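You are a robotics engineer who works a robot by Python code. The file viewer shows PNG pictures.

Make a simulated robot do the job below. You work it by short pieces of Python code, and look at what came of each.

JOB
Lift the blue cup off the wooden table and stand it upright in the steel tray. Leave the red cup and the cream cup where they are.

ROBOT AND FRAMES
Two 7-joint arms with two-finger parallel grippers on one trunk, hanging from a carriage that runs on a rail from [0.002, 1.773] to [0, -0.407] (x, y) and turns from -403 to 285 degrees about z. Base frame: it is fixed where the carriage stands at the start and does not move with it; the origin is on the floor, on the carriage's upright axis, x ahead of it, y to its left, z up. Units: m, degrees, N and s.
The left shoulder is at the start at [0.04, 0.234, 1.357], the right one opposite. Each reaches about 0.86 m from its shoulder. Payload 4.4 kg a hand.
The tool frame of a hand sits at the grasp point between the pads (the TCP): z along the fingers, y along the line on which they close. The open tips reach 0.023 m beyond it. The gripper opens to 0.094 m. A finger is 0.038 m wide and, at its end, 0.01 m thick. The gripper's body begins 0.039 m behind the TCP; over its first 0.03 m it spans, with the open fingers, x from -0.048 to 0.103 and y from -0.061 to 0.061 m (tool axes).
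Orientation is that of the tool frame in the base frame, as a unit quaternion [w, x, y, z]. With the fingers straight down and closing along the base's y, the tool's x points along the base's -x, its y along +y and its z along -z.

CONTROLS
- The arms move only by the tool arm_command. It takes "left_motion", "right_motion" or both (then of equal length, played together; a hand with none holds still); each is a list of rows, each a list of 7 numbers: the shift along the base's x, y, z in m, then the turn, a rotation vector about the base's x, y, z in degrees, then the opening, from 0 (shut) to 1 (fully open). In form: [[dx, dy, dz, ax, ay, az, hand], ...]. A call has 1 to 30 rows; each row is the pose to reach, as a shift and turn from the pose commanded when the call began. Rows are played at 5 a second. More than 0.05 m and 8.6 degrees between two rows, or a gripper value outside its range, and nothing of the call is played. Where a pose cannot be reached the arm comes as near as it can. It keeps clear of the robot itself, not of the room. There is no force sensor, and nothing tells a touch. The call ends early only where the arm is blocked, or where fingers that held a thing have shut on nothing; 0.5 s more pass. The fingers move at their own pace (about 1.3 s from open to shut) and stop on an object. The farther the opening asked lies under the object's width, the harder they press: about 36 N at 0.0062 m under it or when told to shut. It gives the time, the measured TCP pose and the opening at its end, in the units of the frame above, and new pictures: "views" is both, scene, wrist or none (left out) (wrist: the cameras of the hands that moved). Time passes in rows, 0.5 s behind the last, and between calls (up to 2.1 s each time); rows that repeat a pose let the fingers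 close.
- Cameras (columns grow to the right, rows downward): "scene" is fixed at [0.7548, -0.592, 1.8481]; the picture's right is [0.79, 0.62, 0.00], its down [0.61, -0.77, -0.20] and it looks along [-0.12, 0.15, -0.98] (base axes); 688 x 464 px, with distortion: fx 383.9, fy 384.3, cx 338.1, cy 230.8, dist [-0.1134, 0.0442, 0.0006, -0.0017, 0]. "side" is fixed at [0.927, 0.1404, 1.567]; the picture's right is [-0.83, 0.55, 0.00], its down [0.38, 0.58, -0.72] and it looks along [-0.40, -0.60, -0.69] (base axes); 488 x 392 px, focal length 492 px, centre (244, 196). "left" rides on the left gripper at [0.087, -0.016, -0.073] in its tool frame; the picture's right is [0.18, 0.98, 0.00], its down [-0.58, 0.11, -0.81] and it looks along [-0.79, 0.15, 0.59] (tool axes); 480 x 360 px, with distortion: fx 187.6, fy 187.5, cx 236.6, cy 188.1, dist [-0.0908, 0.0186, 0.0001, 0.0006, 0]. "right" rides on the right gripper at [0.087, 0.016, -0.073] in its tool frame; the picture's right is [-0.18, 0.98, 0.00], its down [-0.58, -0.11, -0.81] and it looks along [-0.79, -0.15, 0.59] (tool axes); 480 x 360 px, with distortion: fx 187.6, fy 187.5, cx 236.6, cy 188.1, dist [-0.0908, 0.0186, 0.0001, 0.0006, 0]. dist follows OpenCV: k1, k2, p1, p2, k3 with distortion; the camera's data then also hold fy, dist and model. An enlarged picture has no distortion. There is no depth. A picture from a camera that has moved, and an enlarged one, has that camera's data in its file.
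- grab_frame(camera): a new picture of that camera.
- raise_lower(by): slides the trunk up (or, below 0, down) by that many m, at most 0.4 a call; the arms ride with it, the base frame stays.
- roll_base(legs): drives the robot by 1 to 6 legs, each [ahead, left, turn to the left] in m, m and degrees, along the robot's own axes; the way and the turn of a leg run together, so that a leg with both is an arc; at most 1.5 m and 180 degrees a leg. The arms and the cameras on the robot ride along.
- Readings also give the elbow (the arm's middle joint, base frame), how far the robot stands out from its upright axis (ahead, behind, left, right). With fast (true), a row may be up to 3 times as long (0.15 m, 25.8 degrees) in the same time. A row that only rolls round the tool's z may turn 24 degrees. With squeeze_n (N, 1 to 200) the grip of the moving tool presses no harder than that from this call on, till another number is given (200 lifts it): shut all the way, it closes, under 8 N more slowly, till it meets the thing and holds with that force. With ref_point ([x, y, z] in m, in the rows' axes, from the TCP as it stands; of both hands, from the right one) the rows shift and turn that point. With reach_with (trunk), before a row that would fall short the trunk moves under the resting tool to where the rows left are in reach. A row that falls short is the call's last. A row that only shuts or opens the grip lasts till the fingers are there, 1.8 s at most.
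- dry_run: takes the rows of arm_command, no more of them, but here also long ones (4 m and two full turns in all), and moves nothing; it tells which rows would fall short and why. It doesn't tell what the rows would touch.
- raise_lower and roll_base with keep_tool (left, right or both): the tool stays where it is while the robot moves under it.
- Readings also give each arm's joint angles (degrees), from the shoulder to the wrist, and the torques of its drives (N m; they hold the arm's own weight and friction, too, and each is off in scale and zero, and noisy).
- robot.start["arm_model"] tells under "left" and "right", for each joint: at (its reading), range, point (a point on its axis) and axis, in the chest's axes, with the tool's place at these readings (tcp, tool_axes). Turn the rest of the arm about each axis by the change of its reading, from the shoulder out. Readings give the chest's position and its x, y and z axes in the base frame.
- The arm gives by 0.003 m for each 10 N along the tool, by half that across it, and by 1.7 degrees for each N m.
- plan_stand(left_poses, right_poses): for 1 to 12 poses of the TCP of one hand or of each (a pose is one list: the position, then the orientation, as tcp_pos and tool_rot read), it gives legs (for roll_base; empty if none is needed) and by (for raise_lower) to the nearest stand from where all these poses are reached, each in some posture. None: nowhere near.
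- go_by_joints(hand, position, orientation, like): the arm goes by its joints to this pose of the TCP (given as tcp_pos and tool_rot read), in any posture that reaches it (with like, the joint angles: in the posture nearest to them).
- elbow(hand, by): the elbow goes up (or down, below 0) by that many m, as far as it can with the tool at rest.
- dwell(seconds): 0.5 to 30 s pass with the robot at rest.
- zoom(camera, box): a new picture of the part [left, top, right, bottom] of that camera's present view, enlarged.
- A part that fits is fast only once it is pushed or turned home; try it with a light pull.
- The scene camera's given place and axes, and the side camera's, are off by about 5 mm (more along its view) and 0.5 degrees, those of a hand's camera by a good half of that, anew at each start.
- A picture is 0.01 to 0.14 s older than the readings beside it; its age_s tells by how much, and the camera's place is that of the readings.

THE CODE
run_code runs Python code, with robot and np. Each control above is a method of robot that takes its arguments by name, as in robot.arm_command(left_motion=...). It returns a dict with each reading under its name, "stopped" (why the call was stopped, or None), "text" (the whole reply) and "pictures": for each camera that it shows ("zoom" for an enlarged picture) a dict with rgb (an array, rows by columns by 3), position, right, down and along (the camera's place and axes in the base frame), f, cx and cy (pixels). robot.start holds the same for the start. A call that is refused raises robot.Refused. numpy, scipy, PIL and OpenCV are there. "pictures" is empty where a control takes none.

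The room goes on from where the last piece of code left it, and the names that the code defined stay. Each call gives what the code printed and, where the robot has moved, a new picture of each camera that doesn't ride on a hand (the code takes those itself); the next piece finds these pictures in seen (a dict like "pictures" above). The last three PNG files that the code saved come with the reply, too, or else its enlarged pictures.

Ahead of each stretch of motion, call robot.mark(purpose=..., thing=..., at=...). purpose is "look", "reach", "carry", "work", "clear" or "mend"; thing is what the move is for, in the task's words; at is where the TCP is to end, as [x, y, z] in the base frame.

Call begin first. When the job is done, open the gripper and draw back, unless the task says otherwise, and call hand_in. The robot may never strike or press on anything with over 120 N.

Request:
begin()

```text
The code runs in /workdir/runs/start0.
t: 0.0
left_tcp_pos: [0.4414, -0.0842, 1.0301]
left_tool_rot: [0.001, 0.0, 1.0, 0.0]
left_grip_width: 0.094
left_joint angles: [39.7, -3.8, -55.3, 90.6, 33.0, -114.5, 64.1]
left_joint torques: [16.22, -6.91, 3.81, 5.53, 0.03, -0.02, -0.01]
left_elbow: [0.2901, 0.187, 1.0836]
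right_tcp_pos: [0.2523, -0.3718, 1.0627]
right_tool_rot: [0.0, -0.001, 1.0, 0.0]
right_grip_width: 0.094
right_joint angles: [-8.8, 91.9, -23.7, 143.1, 64.0, -69.6, 57.6]
right_joint torques: [5.33, 11.68, 4.21, 0.9, -0.01, 0.07, 0.05]
right_elbow: [0.0667, -0.6072, 1.3536]
trunk travel left (down, up): [-0.494, 0.276]
robot x, y, heading: [-0.0026, -0.001, 0.1]
stands out: [0.492, 0.094, 0.299, 0.681]
chest position: [0.0002, 0.0006, 1.3567]
chest axes: [[1.0, 0.0, 0.0], [0.0, 1.0, 0.0], [0.0, 0.0, 1.0]]
at 0 s; pictures: scene, side
```

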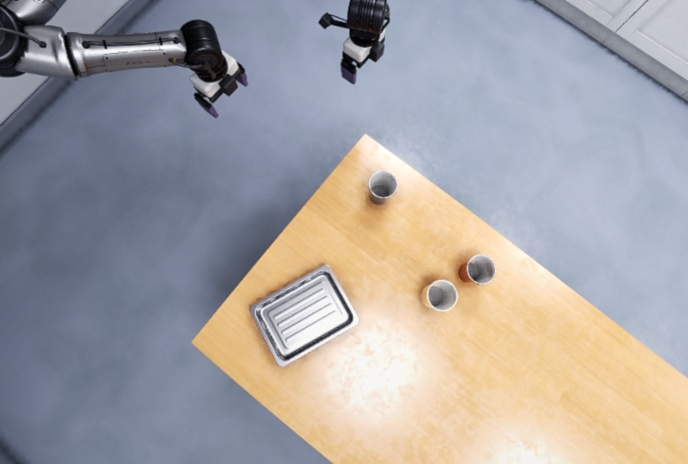

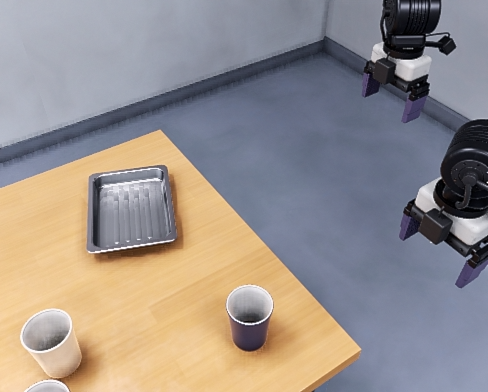

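```python
import json
print(robot.start.keys())
print(robot.start['arm_model'])
for k,p in robot.start['pictures'].items():
    print(k,{a:b for a,b in p.items() if a!='rgb'})
z1=robot.zoom(camera='scene',box=[342,150,422,230])
z2=robot.zoom(camera='side',box=[205,272,295,362])
z3=robot.zoom(camera='scene',box=[400,230,520,330])
for z in (z1,z2,z3):
    print({a:(b if a!='rgb' else b.shape) for a,b in z['pictures']['zoom'].items()})
```

```text
dict_keys(['stopped', 'text', 't', 'left_tcp_pos', 'left_tool_rot', 'left_grip_width', 'left_joint angles', 'left_joint torques', 'left_elbow', 'right_tcp_pos', 'right_tool_rot', 'right_grip_width', 'right_joint angles', 'right_joint torques', 'right_elbow', 'trunk travel left (down, up)', 'robot x, y, heading', 'stands out', 'chest position', 'chest axes', 'pictures', 'arm_model'])
{'left': {'at': [39.7, -3.75, -55.25, 90.63, 33.03, -114.45, 64.14], 'range': [[-66.0, 170.0], [-23.0, 147.0], [-147.0, 147.0], [2.0, 144.0], [-164.0, 164.0], [-115.0, 115.0], [-172.0, 172.0]], 'point': [[0.04, 0.1614, 0.0], [0.04, 0.2343, 0.0], [0.1116, 0.227, -0.0862], [0.2913, 0.1842, -0.2748], [0.3528, 0.0966, -0.2556], [0.4407, -0.0847, -0.164], [0.4407, -0.0847, -0.219]], 'axis': [[0.0, -1.0, 0.0], [0.7694, 0.0, 0.6388], [-0.6374, 0.0654, 0.7677], [-0.656, -0.5688, -0.4962], [-0.3971, 0.8191, -0.4139], [-0.8998, -0.4363, 0.0], [0.0, -0.0001, 1.0]], 'slides': [False, False, False, False, False, False, False], 'tcp': [0.4407, -0.0847, -0.326], 'tool_axes': [[-1.0, 0.0, 0.0], [0.0, 1.0, 0.0001], [0.0, 0.0001, -1.0]]}, 'right': {'at': [-8.83, 91.87, -23.73, 143.11, 63.97, -69.61, 57.55], 'range': [[-66.0, 170.0], [-23.0, 147.0], [-147.0, 147.0], [2.0, 144.0], [-164.0, 164.0], [-115.0, 115.0], [-172.0, 172.0]], 'point': [[0.04, -0.1614, 0.0], [0.04,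 -0.2344, 0.0], [0.0406, -0.3466, 0.0036], [0.0682, -0.6091, -0.0047], [0.1417, -0.5457, -0.0539], [0.2528, -0.3705, -0.1311], [0.2528, -0.3706, -0.1861]], 'axis': [[0.0, -1.0, 0.0], [-0.9882, 0.0, 0.1534], [0.005, -0.9995, 0.0323], [0.5381, 0.0299, 0.8424], [0.5019, 0.7915, -0.3487], [0.8446, -0.5354, 0.0005], [0.0003, -0.0005, -1.0]], 'slides': [False, False, False, False, False, False, False], 'tcp': [0.2528, -0.3706, -0.2931], 'tool_axes': [[-1.0, -0.0013, -0.0003], [-0.0013, 1.0, -0.0005], [0.0003, -0.0005, -1.0]]}}
scene {'position': array([ 0.7548, -0.592 ,  1.8481]), 'right': array([0.7859, 0.6184, 0.    ]), 'down': array([ 0.6063, -0.7706, -0.1963]), 'along': array([-0.1214,  0.1543, -0.9805]), 'f': 383.9, 'cx': 338.1, 'cy': 230.8, 'fy': 384.3, 'dist': array([-0.1134,  0.0442,  0.0006, -0.0017,  0.    ]), 'model': 'radial', 'age_s': 0.032}
right {'position': array([ 0.1645, -0.3543,  1.1368]), 'right': array([ 1.829e-01,  9.831e-01, -9.000e-04]), 'down': array([ 0.5818, -0.1074,  0.8062]), 'along': array([ 0.7925, -0.148 , -0.5917]), 'f': 187.6, 'cx': 236.6, 'cy': 188.1, 'fy': 187.5, 'dist': array([-0.0908,  0.0186,  0.0001,  0.0006,  0.    ]), 'model': 'radial', 'age_s': 0.046}
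left {'position': array([ 0.3527, -0.1004,  1.1038]), 'right': array([-1.846e-01,  9.828e-01,  2.000e-04]), 'down': array([0.5807, 0.109 , 0.8068]), 'along': array([ 0.7929,  0.1491, -0.5908]), 'f': 187.6, 'cx': 236.6, 'cy': 188.1, 'fy': 187.5, 'dist': array([-0.0908,  0.0186,  0.0001,  0.0006,  0.    ]), 'model': 'radial', 'age_s': 0.034}
side {'position': array([0.927 , 0.1404, 1.567 ]), 'right': array([-0.8321,  0.5546,  0.    ]), 'down': array([ 0.3844,  0.5768, -0.7208]), 'along': array([-0.3997, -0.5998, -0.6931]), 'f': 491.6, 'cx': 244.0, 'cy': 196.0, 'age_s': 0.021}
{'position': array([ 0.7548, -0.592 ,  1.8481]), 'right': array([0.7859, 0.6184, 0.    ]), 'down': array([ 0.6063, -0.7706, -0.1963]), 'along': array([-0.1214,  0.1543, -0.9805]), 'f': 2177.3, 'cx': 92.1, 'cy': 463.0, 'age_s': 0.032, 'rgb': (459, 688, 3)}
{'position': array([0.927 , 0.1404, 1.567 ]), 'right': array([-0.8321,  0.5546,  0.    ]), 'down': array([ 0.3844,  0.5768, -0.7208]), 'along': array([-0.3997, -0.5998, -0.6931]), 'f': 2141.0, 'cx': 217.9, 'cy': -331.0, 'age_s': 0.021, 'rgb': (392, 488, 3)}
{'position': array([ 0.7548, -0.592 ,  1.8481]), 'right': array([0.7859, 0.6184, 0.    ]), 'down': array([ 0.6063, -0.7706, -0.1963]), 'along': array([-0.1214,  0.1543, -0.9805]), 'f': 1705.4, 'cx': -212.0, 'cy': 3.8, 'age_s': 0.032, 'rgb': (459, 688, 3)}
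at 0 s; pictures: 002_zoom.png, 003_zoom.png, 004_zoom.png
```

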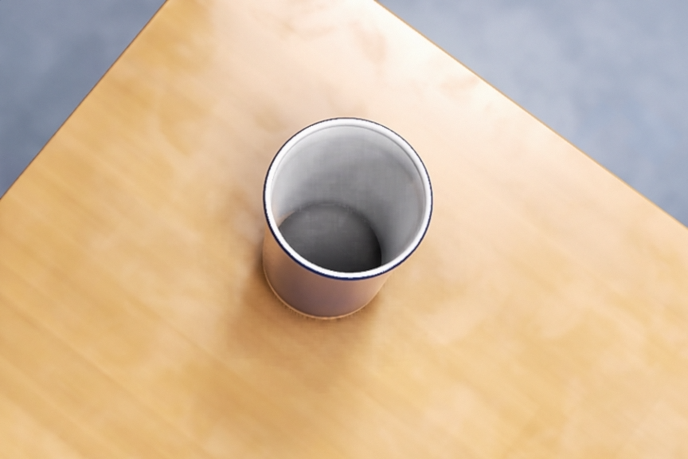

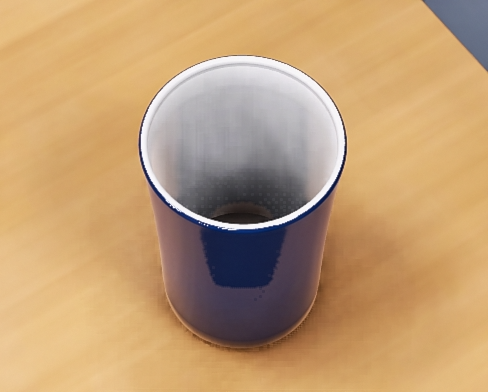

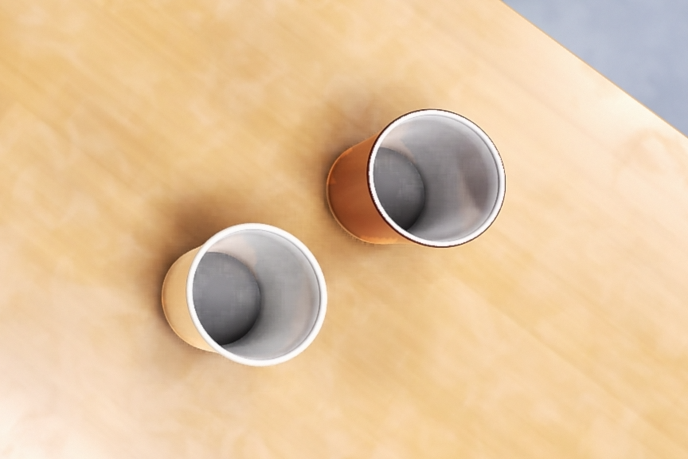

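```python
import cv2
from PIL import Image
def ray(p,u,v):
    if 'dist' in p and p.get('dist') is not None:
        K=np.array([[p['f'],0,p['cx']],[0,p.get('fy',p['f']),p['cy']],[0,0,1]])
        x,y=cv2.undistortPointsIter(np.array([[[u,v]]],float),K,np.array(p['dist'],float),None,None,(3,100,1e-9))[0,0]
    else:
        x=(u-p['cx'])/p['f'];y=(v-p['cy'])/p['f']
    d=p['along']+x*p['right']+y*p['down']
    return np.array(p['position']),d/np.linalg.norm(d)
def tri(*rs):
    A=np.zeros((3,3));b=np.zeros(3)
    for o,d in rs:
        M=np.eye(3)-np.outer(d,d);A+=M;b+=M@o
    x=np.linalg.solve(A,b)
    return x,[np.linalg.norm(np.cross(x-o,d)) for o,d in rs]
def onz(p,u,v,z):
    o,d=ray(p,u,v);return o+d*(z-o[2])/d[2]
def proj(p,X):
    X=np.atleast_2d(X)-p['position']
    c=np.stack([X@p['right'],X@p['down'],X@p['along']],1)
    K=np.array([[p['f'],0,p['cx']],[0,p.get('fy',p['f']),p['cy']],[0,0,1]])
    return cv2.projectPoints(c,np.zeros(3),np.zeros(3),K,np.array(p.get('dist',np.zeros(5)),float))[0][:,0]
np.set_printoptions(precision=4,suppress=True)
S=robot.start['pictures']['scene'];D=robot.start['pictures']['side']
Z1=z1['pictures']['zoom'];Z2=z2['pictures']['zoom']
print('corner1',tri(ray(S,365.5,134),ray(D,361,349)))
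print('corner2',tri(ray(S,192,343),ray(D,160,129.5)))
print('rim',tri(ray(Z1,348,199),ray(Z2,243,142)))
z4=robot.zoom(camera='scene',box=[235,255,375,375]);Z4=z4['pictures']['zoom']
z5=robot.zoom(camera='side',box=[70,155,195,265]);Z5=z5['pictures']['zoom']
Image.fromarray(Z4['rgb']).save('a.png');Image.fromarray(Z5['rgb']).save('b.png')
Image.fromarray(np.hstack([robot.start['pictures']['left']['rgb'],robot.start['pictures']['right']['rgb']])).save('c.png')
```

```text
corner1 (array([ 0.4937, -0.1206,  0.7361]), [np.float64(0.00029567840882031073), np.float64(0.000295678408820043)])
corner2 (array([ 0.4955, -0.9295,  0.742 ]), [np.float64(0.0027053802501989473), np.float64(0.0027053802501988155)])
rim (array([ 0.6488, -0.2557,  0.8417]), [np.float64(0.001991363455686748), np.float64(0.0019913634556865487)])
at 0 s; pictures: a.png, b.png, c.png
```

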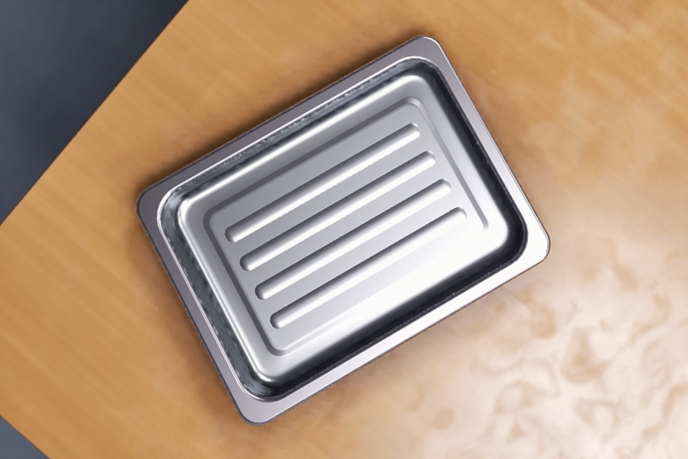

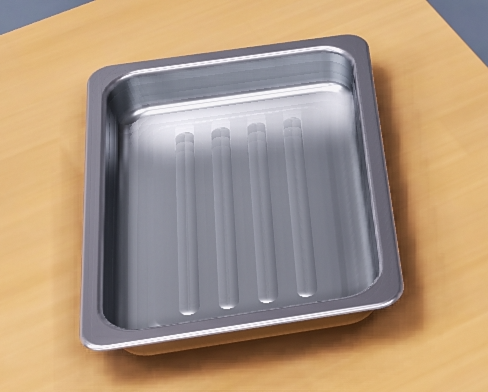

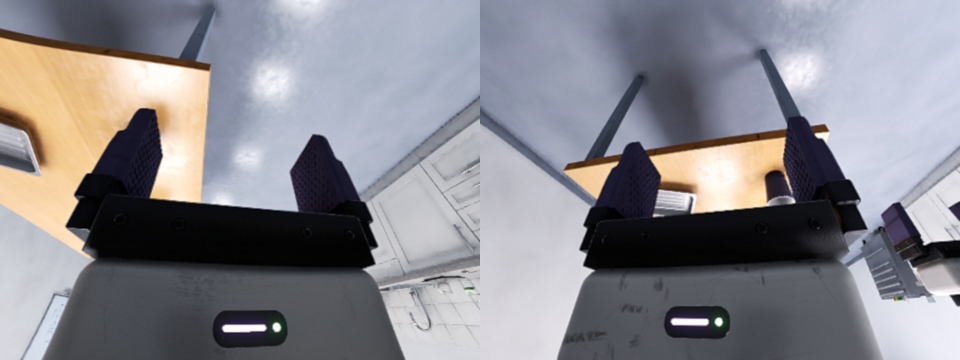

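```python
from scipy.optimize import least_squares
for n,a,b in [('t1',(430,37),(399,299)),('t2',(549,252),(85,345)),('t3',(252,422),(93,72)),('t4',(138,198),(362,39)),
  ('rib1n',(416,127),(306,295)),('rib4n',(462,213),(189,314)),('rib1f',(229,236),(291,118)),('rib4f',(274,322),(185,133))]:
    print(n,tri(ray(Z4,*a),ray(Z5,*b)))
r1=[(263,199),(348,117),(433.5,199),(348,281)]
r2=[(139,145),(243,55),(347,143),(243,234)]
for z in (0.835,0.84,0.845,0.85):
    for P,r in ((Z1,r1),(Z2,r2)):
        pts=np.array([onz(P,*q,z) for q in r])[:,:2]
        f=least_squares(lambda c:np.linalg.norm(pts-c[:2],axis=1)-c[2],[0.65,-.25,.04])
        print(z,f.x,f.fun)
b1=[(263,262),(270,288),(295,311),(325,319),(355,313),(376,296)]
b2=[(168,305),(185,328),(215,345),(243,349),(275,343),(300,325),(314,302)]
for z in (0.735,0.74,0.745):
    for P,r in ((Z1,b1),(Z2,b2)):
        pts=np.array([onz(P,*q,z) for q in r])[:,:2]
        f=least_squares(lambda c:np.linalg.norm(pts-c[:2],axis=1)-c[2],[0.65,-.25,.04])
        print(z,f.x,f.fun)
Z3=z3['pictures']['zoom']
print('cream',tri(ray(Z3,257,294),ray(D,46,330)))
print('red',onz(Z3,437,178,0.842))
```

```text
t1 (array([ 0.6604, -0.5187,  0.7707]), [np.float64(0.0021679296764309376), np.float64(0.0021679296764311505)])
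t2 (array([ 0.8289, -0.5885,  0.7709]), [np.float64(0.003915197656326496), np.float64(0.003915197656326366)])
t3 (array([ 0.7355, -0.8137,  0.7735]), [np.float64(0.005414511341037031), np.float64(0.0054145113410372075)])
t4 (array([ 0.5672, -0.7452,  0.7721]), [np.float64(0.003909725033758498), np.float64(0.0039097250337583695)])
rib1n (array([ 0.6949, -0.5779,  0.7411]), [np.float64(0.004769007728987235), np.float64(0.004769007728986963)])
rib4n (array([ 0.7619, -0.6065,  0.7382]), [np.float64(0.004252330759418641), np.float64(0.004252330759418529)])
rib1f (array([ 0.6342, -0.728 ,  0.7443]), [np.float64(0.003766654748375022), np.float64(0.00376665474837509)])
rib4f (array([ 0.7007, -0.7551,  0.7436]), [np.float64(0.0038611546960063458), np.float64(0.0038611546960063037)])
0.835 [ 0.6461 -0.2524  0.0416] [-0.0001  0.0001 -0.0001  0.0001]
0.835 [ 0.6481 -0.26    0.0419] [-0.0002  0.0002 -0.0002  0.0002]
0.84 [ 0.6466 -0.254   0.0414] [-0.0001  0.0001 -0.0001  0.0001]
0.84 [ 0.65   -0.2572  0.0416] [-0.0002  0.0002 -0.0002  0.0002]
0.845 [ 0.6472 -0.2557  0.0412] [-0.0001  0.0001 -0.0001  0.0001]
0.845 [ 0.6519 -0.2545  0.0413] [-0.0002  0.0002 -0.0002  0.0002]
0.85 [ 0.6477 -0.2574  0.041 ] [-0.0001  0.0001 -0.0001  0.0001]
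0.85 [ 0.6538 -0.2518  0.041 ] [-0.0002  0.0002 -0.0002  0.0002]
0.735 [ 0.6458 -0.253   0.0335] [-0.0002  0.0004 -0.0001 -0.0002  0.0001  0.    ]
0.735 [ 0.6498 -0.258   0.0337] [ 0.0001 -0.     -0.0001 -0.0001  0.0003  0.     -0.0001]
0.74 [ 0.6463 -0.2546  0.0333] [-0.0002  0.0004 -0.0001 -0.0002  0.0001  0.    ]
0.74 [ 0.6514 -0.2556  0.0335] [ 0.0001 -0.     -0.0001 -0.0001  0.0003  0.     -0.0001]
0.745 [ 0.6468 -0.2561  0.0332] [-0.0002  0.0004 -0.0001 -0.0002  0.0001  0.    ]
0.745 [ 0.6531 -0.2532  0.0333] [ 0.0001 -0.     -0.0001 -0.0001  0.0003  0.     -0.0001]
cream (array([ 0.9555, -0.4009,  0.8424]), [np.float64(0.00435554545722824), np.float64(0.004355545457228071)])
red [ 0.9957 -0.2794  0.842 ]
at 0 s; pictures: none, as the robot has not moved
```

```python
q=[0,0,1,0]
cup=[0.649,-0.255];tray=[0.698,-0.667]
P1=[[*cup,0.90]+q,[*cup,0.825]+q];P2=[[*tray,0.90]+q,[*tray,0.828]+q]
for n,kw in [('R cup',dict(right_poses=P1)),('R both',dict(right_poses=P1+P2)),('R tray',dict(right_poses=P2)),('L cup',dict(left_poses=P1)),('L both',dict(left_poses=P1+P2))]:
    try: print(n,robot.plan_stand(**kw)['text'])
    except Exception as e: print(n,e)
p0=np.array(robot.start['right_tcp_pos'])
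print(robot.dry_run(right_motion=[list(np.array([*cup,0.92])-p0)+[0,0,0,1],list(np.array([*cup,0.825])-p0)+[0,0,0,1]])['text'])
print('wall',onz(S,130,25,0),onz(S,5,152,0), 'side walls',onz(D,326,50,0),onz(D,0,163,0))
```

```text
R cup legs: [[0.0, 0.0, 15.0]]
by: -0.3
R both legs: [[-0.0003, -0.3011, 0.0], [0.0, 0.0, 30.0]]
by: -0.3
R tray legs: [[-0.0004, -0.3761, 0.0], [0.0, 0.0, 30.0]]
by: -0.3
L cup legs: [[0.0, 0.0, -60.0]]
by: -0.2
L both legs: [[-0.0004, -0.3761, 0.0], [0.0, 0.0, -90.0]]
by: -0.2
right hand would fall short: row 2 (row 2: the arm is stretched; short by 0.017 m and 0.0 degrees; the last pose is in reach with the trunk moved by -0.15 m; with reach_with the robot looks for a place from which the rows are in reach)
wall [-1.1882 -0.0878  0.    ] [-1.1799 -1.0819  0.    ] side walls [-1.208  -2.0794  0.    ] [ 0.8966 -2.0806  0.    ]
at 0 s; pictures: scene, side
```

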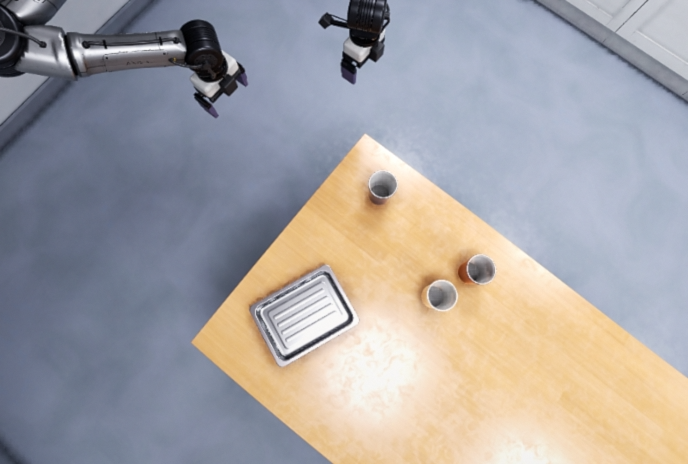

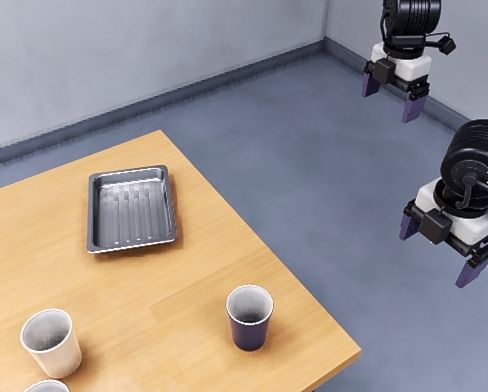

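```python
robot.mark(purpose='reach',thing='blue cup',at=[0.649,-0.255,0.825])
r=robot.roll_base(legs=[[0,-0.36,45]])
print(r['text'])
```

```text
t: 2.6
left_tcp_pos: [0.3737, -0.0809, 1.0312]
left_tool_rot: [0.0, -0.379, 0.925, 0.0]
left_grip_width: 0.094
left_joint angles: [39.7, -3.7, -55.2, 90.6, 33.0, -114.4, 64.1]
left_joint torques: [16.76, -8.09, 3.76, 5.67, 0.14, -0.02, 0.02]
left_elbow: [0.0755, 0.0063, 1.0846]
right_tcp_pos: [0.4406, -0.4157, 1.0633]
right_tool_rot: [-0.001, -0.38, 0.925, 0.0]
right_grip_width: 0.094
right_joint angles: [-8.8, 91.9, -23.7, 143.1, 64.0, -69.6, 57.6]
right_joint torques: [5.15, 11.89, 4.11, 0.88, 0.01, 0.16, 0.06]
right_elbow: [0.4747, -0.7167, 1.3503]
trunk travel left (down, up): [-0.494, 0.276]
robot x, y, heading: [0.0002, -0.3294, 44.7]
stands out: [0.492, 0.094, 0.299, 0.681]
chest position: [-0.0005, -0.3298, 1.357]
chest axes: [[0.712, 0.7022, 0.0], [-0.7022, 0.712, -0.0001], [-0.0001, 0.0001, 1.0]]
cut short: leg 1
at 3 s; pictures: scene, side
```

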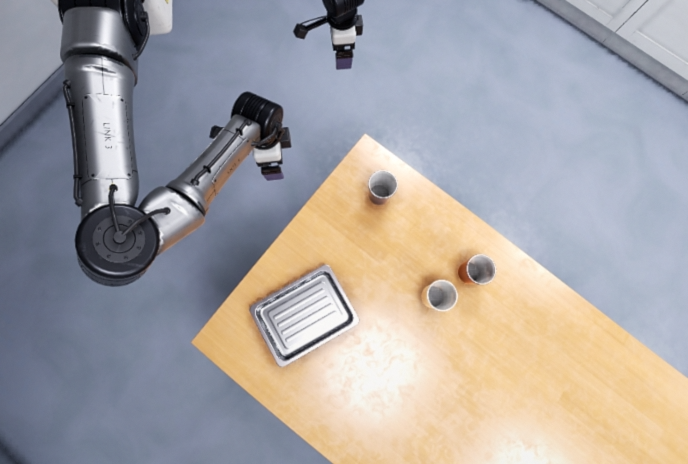

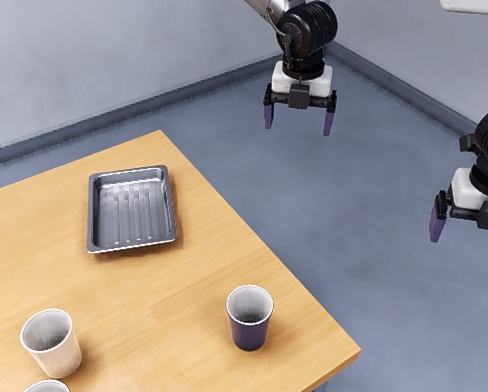

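```python
p0=np.array(r['right_tcp_pos'])
way=[([*cup,0.90],0),([*cup,0.825],0),([*cup,0.90],0),([*tray,0.90],-45),([*tray,0.825],-45),([*tray,0.97],-45)]
print(robot.dry_run(right_motion=[list(np.array(p)-p0)+[0,0,a,1] for p,a in way])['text'])
g=robot.grab_frame(camera='right');R0=g['pictures']['right']
th=np.linspace(0,2*np.pi,40,endpoint=False)
def circ(c,z,rad): return np.stack([c[0]+rad*np.cos(th),c[1]+rad*np.sin(th),z+0*th],1)
def overlay(P,Xs,name,s=2):
    im=cv2.resize(P['rgb'],None,fx=s,fy=s,interpolation=cv2.INTER_CUBIC)
    for u,v in proj(P,np.vstack(Xs)):
        cv2.circle(im,(int(round((u+.5)*s-.5)),int(round((v+.5)*s-.5))),1,(0,255,0),-1)
    Image.fromarray(im).save(name)
overlay(R0,[circ(cup,.842,.0414),circ(cup,.74,.0334)],'a.png')
```

```text
every row is in reach
at 3 s; pictures: scene, side, a.png
```

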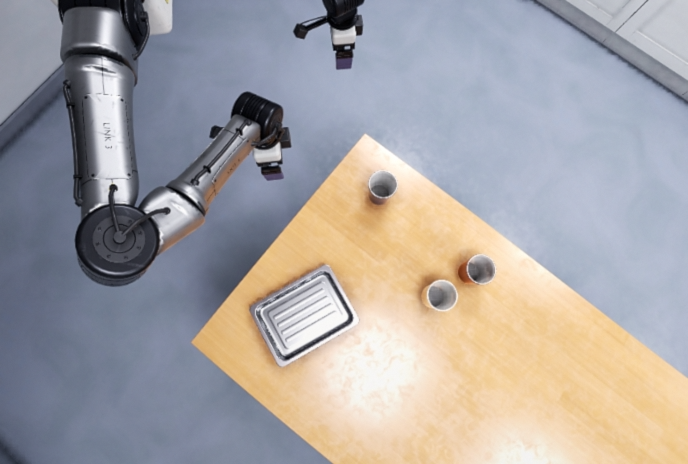

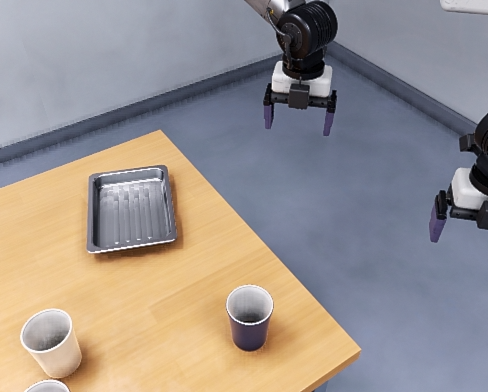

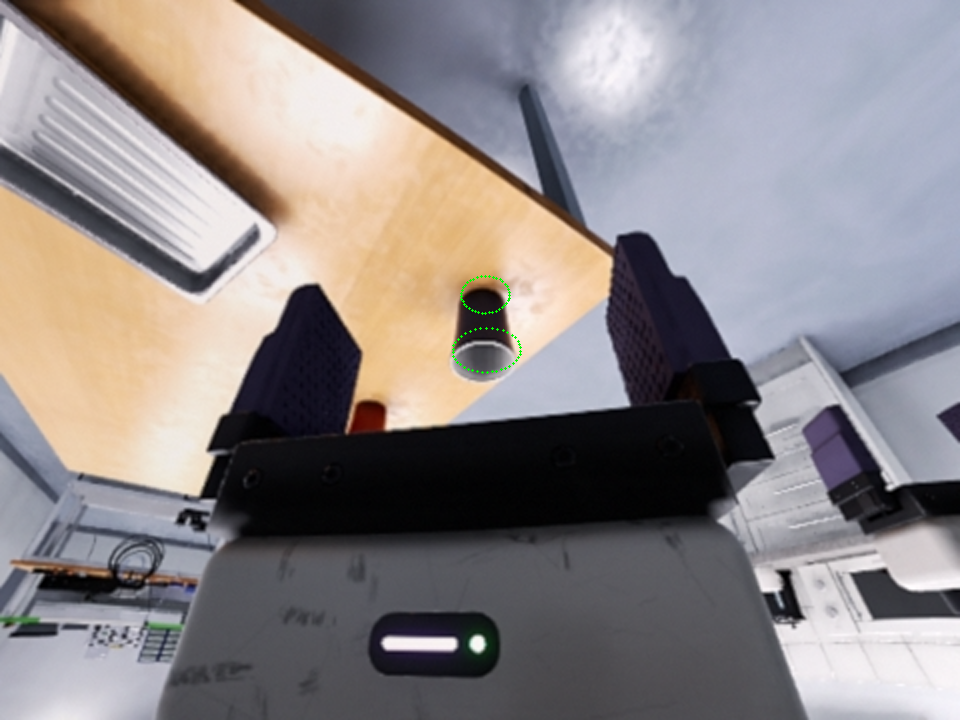

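```python
ZR0=robot.zoom(camera='right',box=[202,135,282,195])['pictures']['zoom']
def bez(ctrl,n,hand,yaw=0):
    ctrl=np.array(ctrl,float)
    from math import comb
    m=len(ctrl)-1
    tt=np.linspace(0,1,400)
    C=sum(comb(m,i)*((1-tt)**(m-i)*tt**i)[:,None]*ctrl[i] for i in range(m+1))
    L=np.r_[0,np.cumsum(np.linalg.norm(np.diff(C,axis=0),axis=1))]
    s=(1-np.cos(np.pi*np.arange(1,n+1)/n))/2
    return [[float(np.interp(k*L[-1],L,C[:,j])-ctrl[0][j]) for j in range(3)]+[0,0,float(yaw*k),hand] for k in s]
hov=np.array([0.651,-0.254,0.91])
rows=bez([p0,[0.63,-0.27,1.02],hov],12,1)
r=robot.arm_command(right_motion=rows,views='wrist');print(r['text'])
R1=r['pictures']['right']
overlay(R1,[circ(cup,.842,.0414),circ(cup,.74,.0334)],'a.png')
Image.fromarray(ZR0['rgb']).save('b.png')
```

```text
t: 5.4
left_tcp_pos: [0.3736, -0.0812, 1.0312]
left_tool_rot: [0.0, -0.379, 0.925, 0.0]
left_grip_width: 0.094
left_joint angles: [39.7, -3.8, -55.3, 90.6, 33.0, -114.4, 64.1]
left_joint torques: [16.35, -6.98, 4.2, 5.04, 0.11, -0.07, 0.11]
left_elbow: [0.0755, 0.0063, 1.0846]
right_tcp_pos: [0.6489, -0.2545, 0.9108]
right_tool_rot: [-0.001, -0.38, 0.925, 0.0]
right_grip_width: 0.094
right_joint angles: [29.3, 43.3, -37.0, 79.4, 50.8, -85.1, 17.6]
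right_joint torques: [15.75, 7.71, 5.03, 2.42, -0.09, 0.14, 0.1]
right_elbow: [0.4769, -0.528, 1.1225]
right joints allow a turn about the tool's z of: [220.0, -200.0]
trunk travel left (down, up): [-0.494, 0.276]
robot x, y, heading: [0.0002, -0.3298, 44.7]
stands out: [0.565, 0.094, 0.299, 0.559]
chest position: [-0.0005, -0.3301, 1.357]
chest axes: [[0.7117, 0.7025, 0.0], [-0.7025, 0.7117, 0.0], [0.0, 0.0, 1.0]]
at 5 s; pictures: scene, side, a.png, b.png
```

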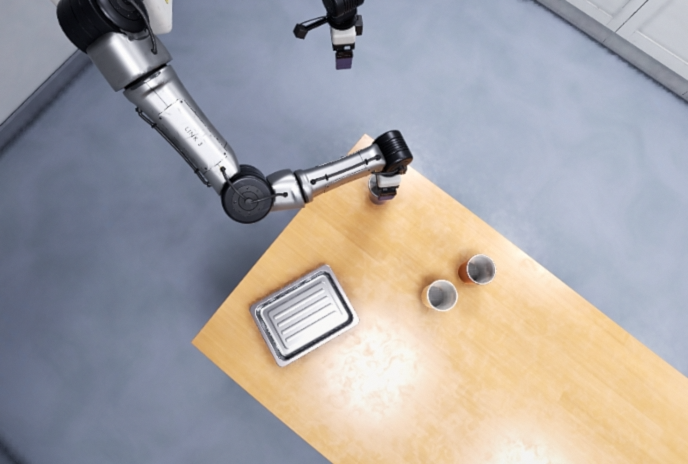

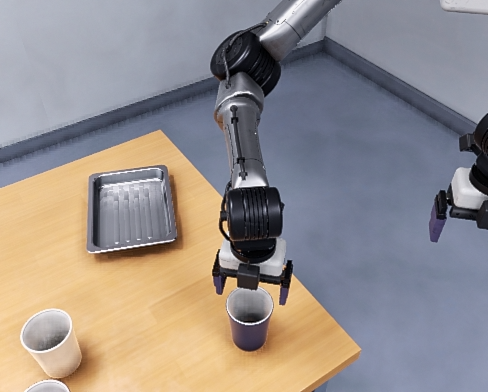

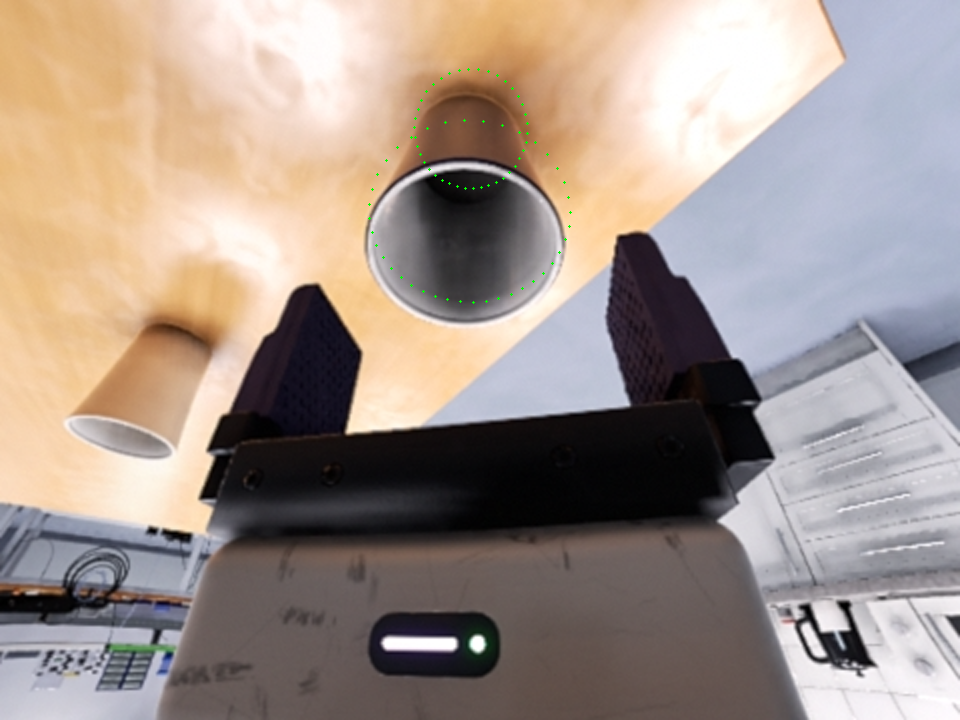

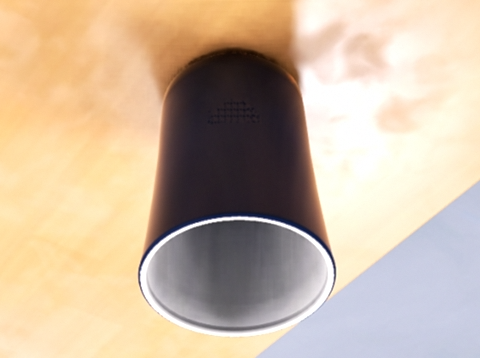

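```python
ZR1=robot.zoom(camera='right',box=[140,35,330,175])['pictures']['zoom']
ZD1=robot.zoom(camera='side',box=[195,255,315,355])['pictures']['zoom']
ZS1=robot.zoom(camera='scene',box=[342,150,422,230])['pictures']['zoom']
from scipy.spatial.transform import Rotation as Rot
def Rm(q): return Rot.from_quat([q[1],q[2],q[3],q[0]]).as_matrix()
def tips(r,w=0.047):
    R=Rm(r['right_tool_rot']);p=np.array(r['right_tcp_pos'])
    return np.array([p+R@[x,y,0.023] for y in(-w,w) for x in (-0.008,0,0.008)])
overlay(ZR1,[tips(r)],'a.png');overlay(ZD1,[tips(r)],'b.png');overlay(ZS1,[tips(r)],'c.png')
print(proj(R1,tips(r))*2)
print(R1['position'],ZR1['position'])
```

```text
[[351.9616 335.6557]
 [342.5038 321.093 ]
 [332.2257 305.2031]
 [608.1322 301.6389]
 [610.3875 283.7079]
 [612.8178 263.9347]]
[ 0.5752 -0.3026  0.9836] [ 0.5752 -0.3026  0.9836]
at 5 s; pictures: a.png, b.png, c.png
```

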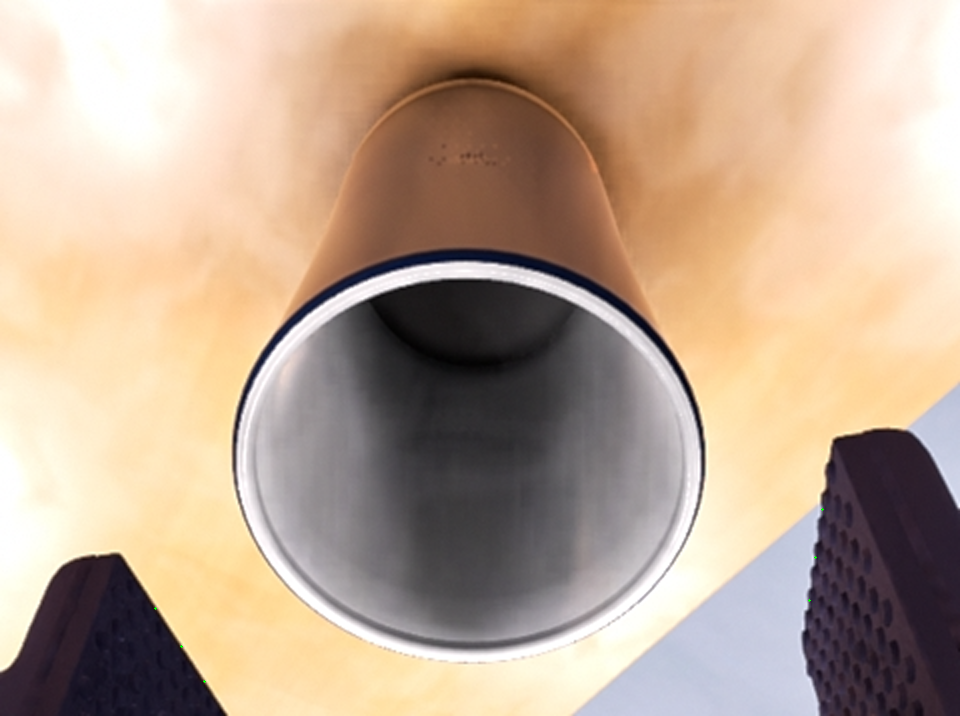

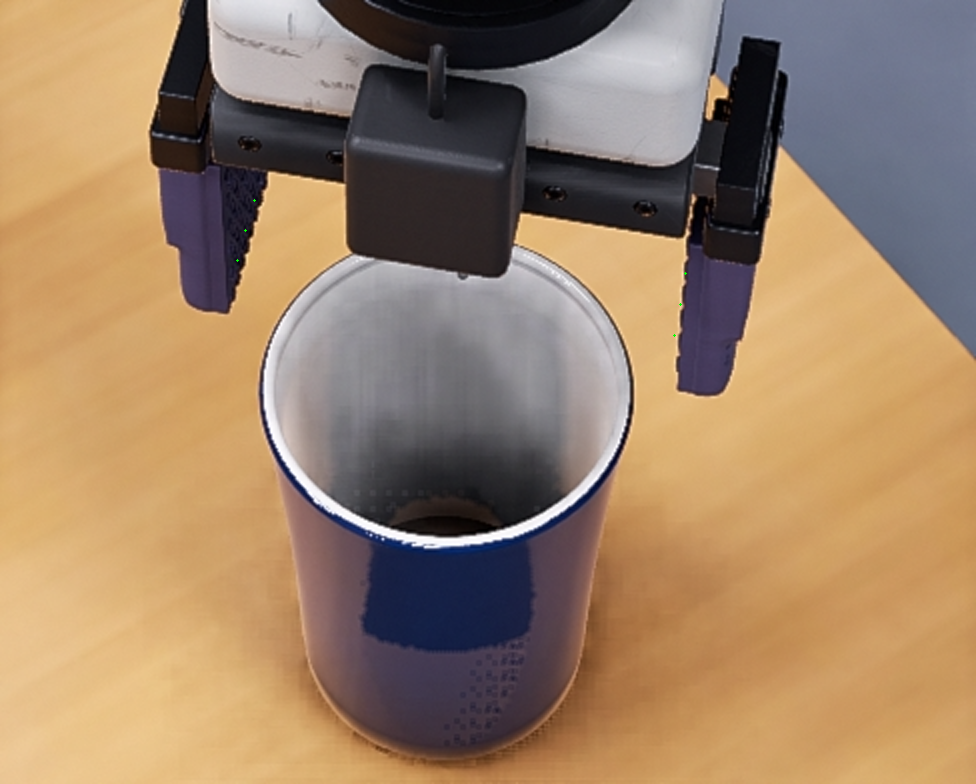

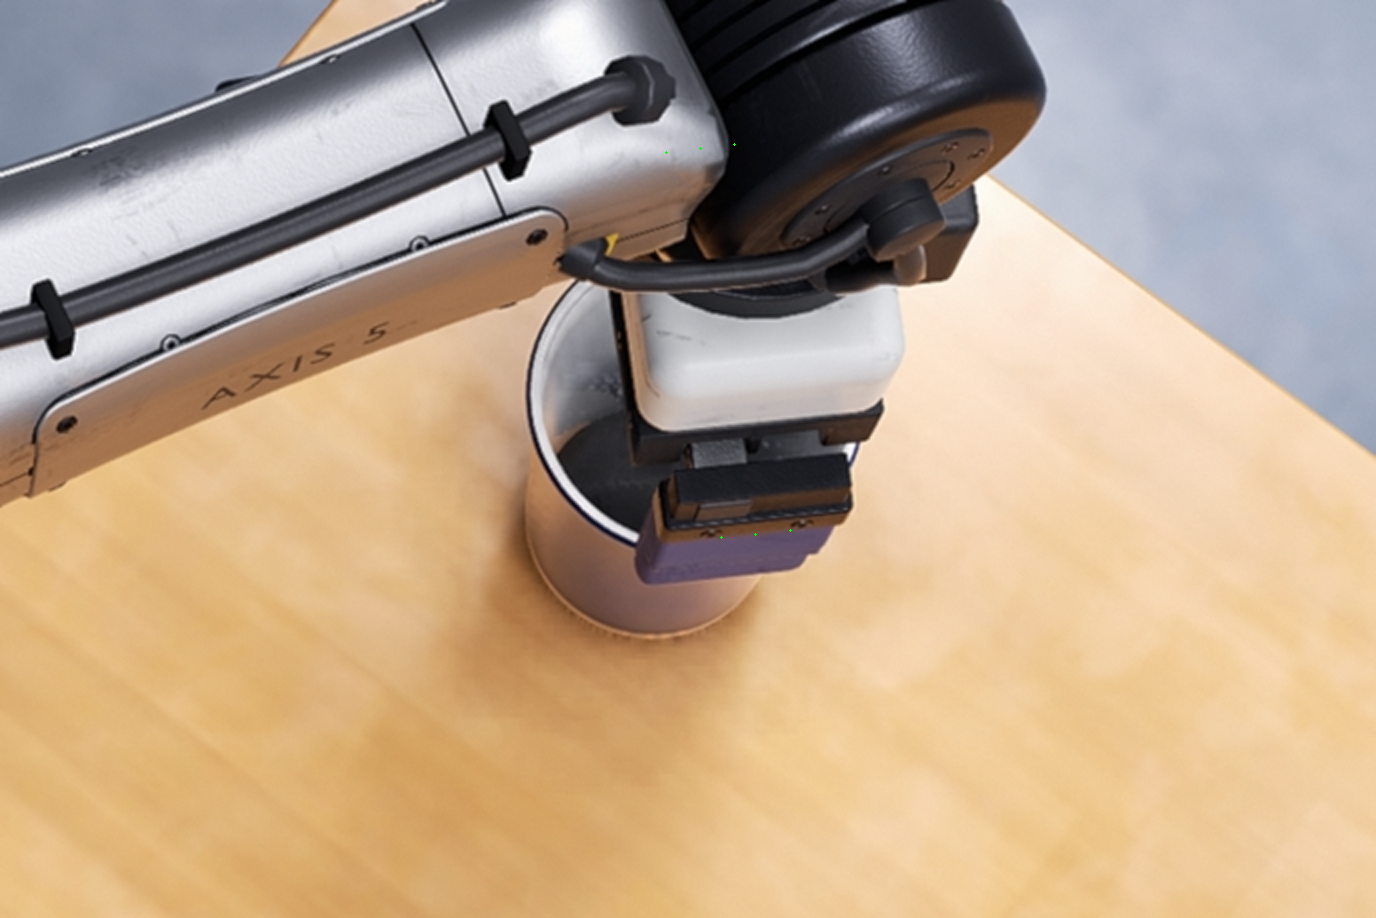

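```python
h=lambda L:[((u+.5)/2-.5,(v+.5)/2-.5) for u,v in L]
def adj(P,e):
    B=np.stack([P['right'],P['down'],P['along']],1)
    B2=B@Rot.from_rotvec(e[3:]).as_matrix()
    Q=dict(P);Q['position']=P['position']+B@e[:3];Q['right'],Q['down'],Q['along']=B2.T
    return Q
Rt=Rm(r['right_tool_rot']);pt=np.array(r['right_tcp_pos'])
rimobs=[(0,Z1,r1),(1,Z2,r2),(2,ZR1,h([(233,455),(465,249),(706,460),(470,662)])),(2,ZR0,[(138,275),(237,215),(336,275),(237,336)])]
baseobs=[(0,Z1,b1),(1,Z2,b2),(2,ZR1,h([(470,77),(400,101),(545,103),(357,150),(595,165)])),(2,ZR0,[(232,48),(168,88),(298,85)])]
fobs=[(2,ZR1,(1,-.047),(119,554)),(2,ZR1,(1,.047),(834,438)),(2,ZR1,(-1,.047),(802,640)),(2,R1,(-1,-.047),(361,350)),
      (1,ZD1,(-1,-.047),(229,312)),(1,ZD1,(-1,.047),(678,390)),(0,ZS1,(1,-.057),(645,583)),(0,ZS1,(-1,-.057),(803,567))]
pobs=[[(0,Z4,(430,37)),(1,Z5,(399,299))],[(0,Z4,(549,252)),(1,Z5,(85,345))],[(0,Z4,(252,422)),(1,Z5,(93,72))],[(0,Z4,(138,198)),(1,Z5,(362,39))],
 [(0,Z4,(416,127)),(1,Z5,(306,295))],[(0,Z4,(462,213)),(1,Z5,(189,314))],[(0,Z4,(229,236)),(1,Z5,(291,118))],[(0,Z4,(274,322)),(1,Z5,(185,133))],
 [(0,S,(365.5,134)),(1,D,(361,349)),(2,R1,(422,29))],[(0,S,(192,343)),(1,D,(160,129.5))]]
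def res(x):
    c=x[:2];zr,rr,zb,rb,fw=x[2:7];E=x[7:25].reshape(3,6);X=x[25:].reshape(-1,3);o=[]
    for obs,z,ra in((rimobs,zr,rr),(baseobs,zb,rb)):
        for i,P,L in obs:
            Q=adj(P,E[i]);o+=[(np.linalg.norm(onz(Q,*q,z)[:2]-c)-ra)/0.0008 for q in L]
    for i,P,(sx,y),uv in fobs:
        oo,d=ray(adj(P,E[i]),*h([uv])[0]);o+=list(np.cross(pt+Rt@[sx*fw,y,.023]-oo,d)/0.001)
    for Xi,L in zip(X,pobs):
        for i,P,uv in L:
            oo,d=ray(adj(P,E[i]),*uv);o+=list(np.cross(Xi-oo,d)/0.002)
    sg=np.array([[.005,.005,.008,.009,.009,.009]]*2+[[.003,.003,.004,.005,.005,.005]])
    return np.r_[o,(E/sg).ravel(),(fw-.018)/.001]
x0=np.r_[cup,.842,.0414,.74,.0334,.018,np.zeros(18),np.ravel([tri(*[ray(P,*uv) for i,P,uv in L])[0] for L in pobs])]
f=least_squares(res,x0,x_scale=.001);x=f.x
print(x[:7],np.sqrt(np.diag(np.linalg.inv(f.jac.T@f.jac)))[:7]);print(x[7:25].reshape(3,6));X=x[25:].reshape(-1,3);print(X,X[:4].mean(0),X[4:8].mean(0));print(np.round(f.fun,1))
print('cup in tool',Rt.T@(x[:3]-pt))
```

```text
[ 0.6553 -0.2529  0.8554  0.0405  0.7509  0.032   0.0179] [0.0005 0.0005 0.0009 0.0002 0.0015 0.0004 0.0004]
[[ 0.0028  0.0004 -0.001   0.0001  0.0062 -0.003 ]
 [-0.0016 -0.0036  0.0063 -0.0024  0.0006  0.0022]
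 [-0.0006  0.001  -0.0003  0.0031  0.0047 -0.    ]]
[[ 0.6662 -0.513   0.7813]
 [ 0.8323 -0.5819  0.7822]
 [ 0.74   -0.8053  0.7822]
 [ 0.5736 -0.7377  0.7799]
 [ 0.7002 -0.5714  0.752 ]
 [ 0.7664 -0.5996  0.7494]
 [ 0.64   -0.7203  0.7534]
 [ 0.7058 -0.7471  0.753 ]
 [ 0.5024 -0.1203  0.7497]
 [ 0.5024 -0.9206  0.7486]] [ 0.703  -0.6595  0.7814] [ 0.7031 -0.6596  0.752 ]
[ 0.7  0.2 -0.1  0.9 -0.4 -0.3  0.1  0.8 -0.8  0.   0.1 -0.4  0.4 -1.3
 -0.   0.   0.4  0.6 -0.5 -0.6  0.2  0.8  0.7 -0.  -0.6 -0.8 -0.1 -0.
  0.3 -0.3 -0.4 -0.5  0.   0.2  1.3 -0.3 -0.4 -0.1 -0.4 -0.1  0.2  0.3
  0.3 -0.4  0.5  0.3 -0.6  0.2 -0.7 -0.3 -0.4  0.3  0.4  0.1 -0.2  0.4
  0.3  0.   0.7 -0.4 -0.2 -0.1 -0.5 -0.   0.1  0.4 -0.3 -0.  -0.  -0.
  0.   0.  -0.   0.1  0.6 -0.1 -0.1 -0.4  0.5  0.   0.2 -0.  -0.  -0.1
  0.1  0.2  0.6  0.  -0.1 -0.5  0.4  0.   0.2 -0.  -0.  -0.2  0.1  0.
  0.  -0.  -0.  -0.   0.  -0.  -0.1  0.   0.   0.  -0.1  0.1 -0.6 -0.3
  0.   0.4 -0.1 -0.2  0.2  0.2 -0.1 -0.5  0.2  0.   0.4 -0.5  0.6  0.1
 -0.1  0.   0.7 -0.3 -0.3 -0.7  0.8 -0.3  0.1  0.2 -0.2  0.3 -0.1  0.6
  0.9 -0.  -0.1]
cup in tool [-0.0058 -0.0034  0.0554]
at 5 s; pictures: none, as the robot has not moved
```

```python
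E=x[7:25].reshape(3,6);cup=x[:2].copy();tray=X[:4].mean(0)[:2]
G=np.array([*cup,0.839])
robot.mark(purpose='reach',thing='blue cup',at=G.tolist())
rows=bez([pt,[*cup,0.897],[*cup,0.88],G],7,1)
rows.append(rows[-1][:6]+[0])
r=robot.arm_command(right_motion=rows,views='wrist',squeeze_n=25);print(r['text'])
R2=r['pictures']['right'];rg=r
overlay(adj(R2,E[2]),[circ(cup,.8554,.0405),circ(cup,.751,.032)],'a.png')
ZD2=robot.zoom(camera='side',box=[195,260,315,360])['pictures']['zoom'];Image.fromarray(ZD2['rgb']).save('b.png')
```

```text
t: 8.0
left_tcp_pos: [0.3735, -0.0812, 1.0312]
left_tool_rot: [0.0, -0.379, 0.925, 0.0]
left_grip_width: 0.094
left_joint angles: [39.7, -3.7, -55.3, 90.6, 33.0, -114.4, 64.1]
left_joint torques: [16.67, -6.99, 3.47, 5.74, 0.07, -0.03, 0.0]
left_elbow: [0.0755, 0.0063, 1.0846]
right_tcp_pos: [0.6566, -0.2521, 0.8398]
right_tool_rot: [-0.001, -0.38, 0.925, 0.0]
right_grip_width: 0.0805
right_joint angles: [29.5, 37.5, -38.7, 65.4, 48.0, -76.2, 11.7]
right_joint torques: [16.56, 7.13, 4.1, 1.92, 0.06, 0.09, 0.01]
right_elbow: [0.4648, -0.4984, 1.1026]
right joints allow a turn about the tool's z of: [220.0, -190.0]
trunk travel left (down, up): [-0.494, 0.276]
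robot x, y, heading: [0.0002, -0.3298, 44.7]
stands out: [0.571, 0.094, 0.299, 0.528]
chest position: [-0.0005, -0.3301, 1.357]
chest axes: [[0.7117, 0.7025, 0.0], [-0.7025, 0.7117, 0.0], [0.0, 0.0, 1.0]]
at 8 s; pictures: scene, side, a.png, b.png
```

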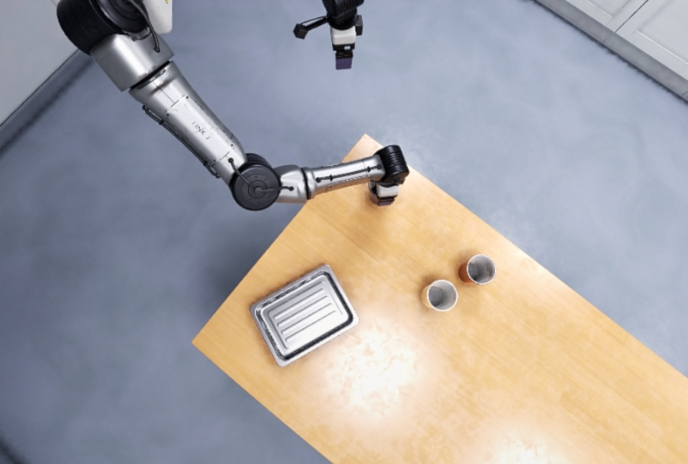

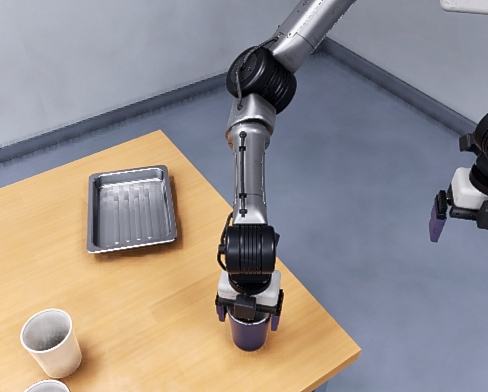

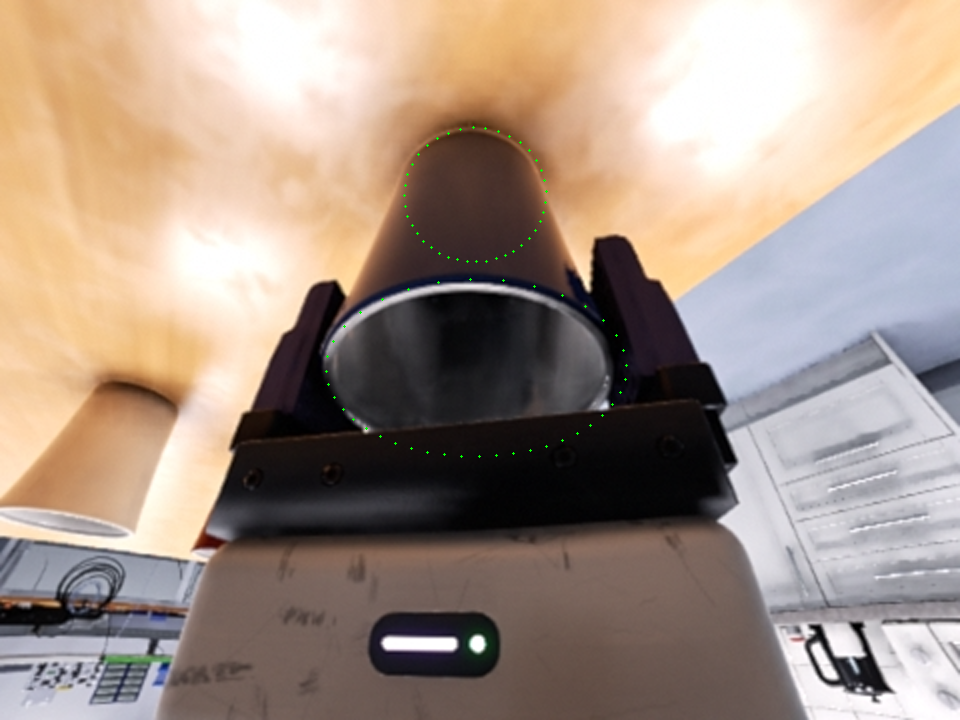

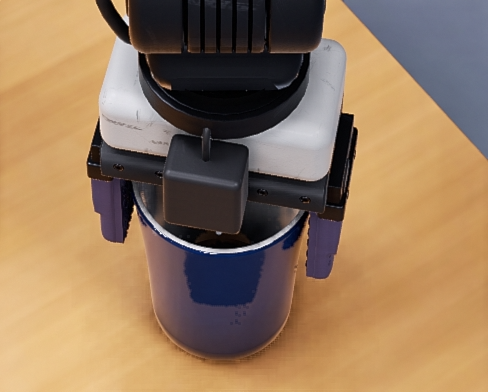

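```python
pg=np.array(r['right_tcp_pos'])
T=np.array([*tray,pg[2]+0.003])
rows=bez([pg,[*pg[:2],0.93],[*pg[:2],0.98],[*tray,0.98],[*tray,0.94],[*tray,pg[2]+0.025]],22,0)
print(np.array(rows)[:,:3]+pg)
d=robot.dry_run(right_motion=rows+[list(T-pg)+[0,0,0,0]]);print(d['text'])
if 'every row is in reach' in d['text']:
    robot.mark(purpose='carry',thing='blue cup',at=T.tolist())
    r=robot.arm_command(right_motion=rows,views='wrist');print(r['text'])
    R3=r['pictures']['right'];p3=np.array(r['right_tcp_pos'])
    overlay(adj(R3,E[2]),[circ(cup,.8554,.0405)+p3-pg,circ(cup,.751,.032)+p3-pg,X[:8]],'a.png')
    ZD3=robot.zoom(camera='side',box=[60,130,200,265])['pictures']['zoom'];Image.fromarray(ZD3['rgb']).save('b.png')
```

```text
[[ 0.6566 -0.2521  0.8425]
 [ 0.6566 -0.2522  0.8504]
 [ 0.6567 -0.2527  0.8635]
 [ 0.657  -0.2557  0.8812]
 [ 0.6581 -0.2651  0.9014]
 [ 0.6602 -0.2839  0.9198]
 [ 0.6632 -0.3101  0.9338]
 [ 0.6667 -0.3412  0.9439]
 [ 0.6706 -0.3753  0.9509]
 [ 0.6747 -0.4114  0.9555]
 [ 0.679  -0.4484  0.9577]
 [ 0.6832 -0.4855  0.958 ]
 [ 0.6873 -0.5218  0.9561]
 [ 0.6913 -0.5564  0.9521]
 [ 0.6949 -0.5884  0.9457]
 [ 0.6981 -0.6167  0.9362]
 [ 0.7007 -0.6393  0.9229]
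 [ 0.7023 -0.6532  0.9056]
 [ 0.7029 -0.6584  0.8885]
 [ 0.703  -0.6594  0.8754]
 [ 0.703  -0.6595  0.8675]
 [ 0.703  -0.6595  0.8648]]
every row is in reach
t: 12.7
left_tcp_pos: [0.3733, -0.081, 1.0312]
left_tool_rot: [0.0, -0.379, 0.925, 0.0]
left_grip_width: 0.094
left_joint angles: [39.7, -3.8, -55.2, 90.7, 33.0, -114.5, 64.1]
left_joint torques: [16.38, -7.22, 3.98, 5.78, 0.13, -0.01, -0.02]
left_elbow: [0.0795, 0.0057, 1.0819]
right_tcp_pos: [0.7024, -0.6596, 0.8629]
right_tool_rot: [-0.001, -0.38, 0.925, 0.0]
right_grip_width: 0.0805
right_joint angles: [-8.5, 70.7, -22.4, 60.1, 87.3, -53.9, -26.6]
right_joint torques: [5.33, 18.58, 5.18, -1.17, -0.03, 0.14, 0.04]
right_elbow: [0.4441, -0.7117, 1.2181]
right joints allow a turn about the tool's z of: [200.0, -140.0]
trunk travel left (down, up): [-0.494, 0.276]
robot x, y, heading: [0.0002, -0.3298, 44.7]
stands out: [0.492, 0.094, 0.299, 0.783]
chest position: [-0.0007, -0.33, 1.3567]
chest axes: [[0.7117, 0.7025, 0.0], [-0.7025, 0.7117, 0.0002], [0.0002, -0.0001, 1.0]]
at 13 s; pictures: scene, side, a.png, b.png
```

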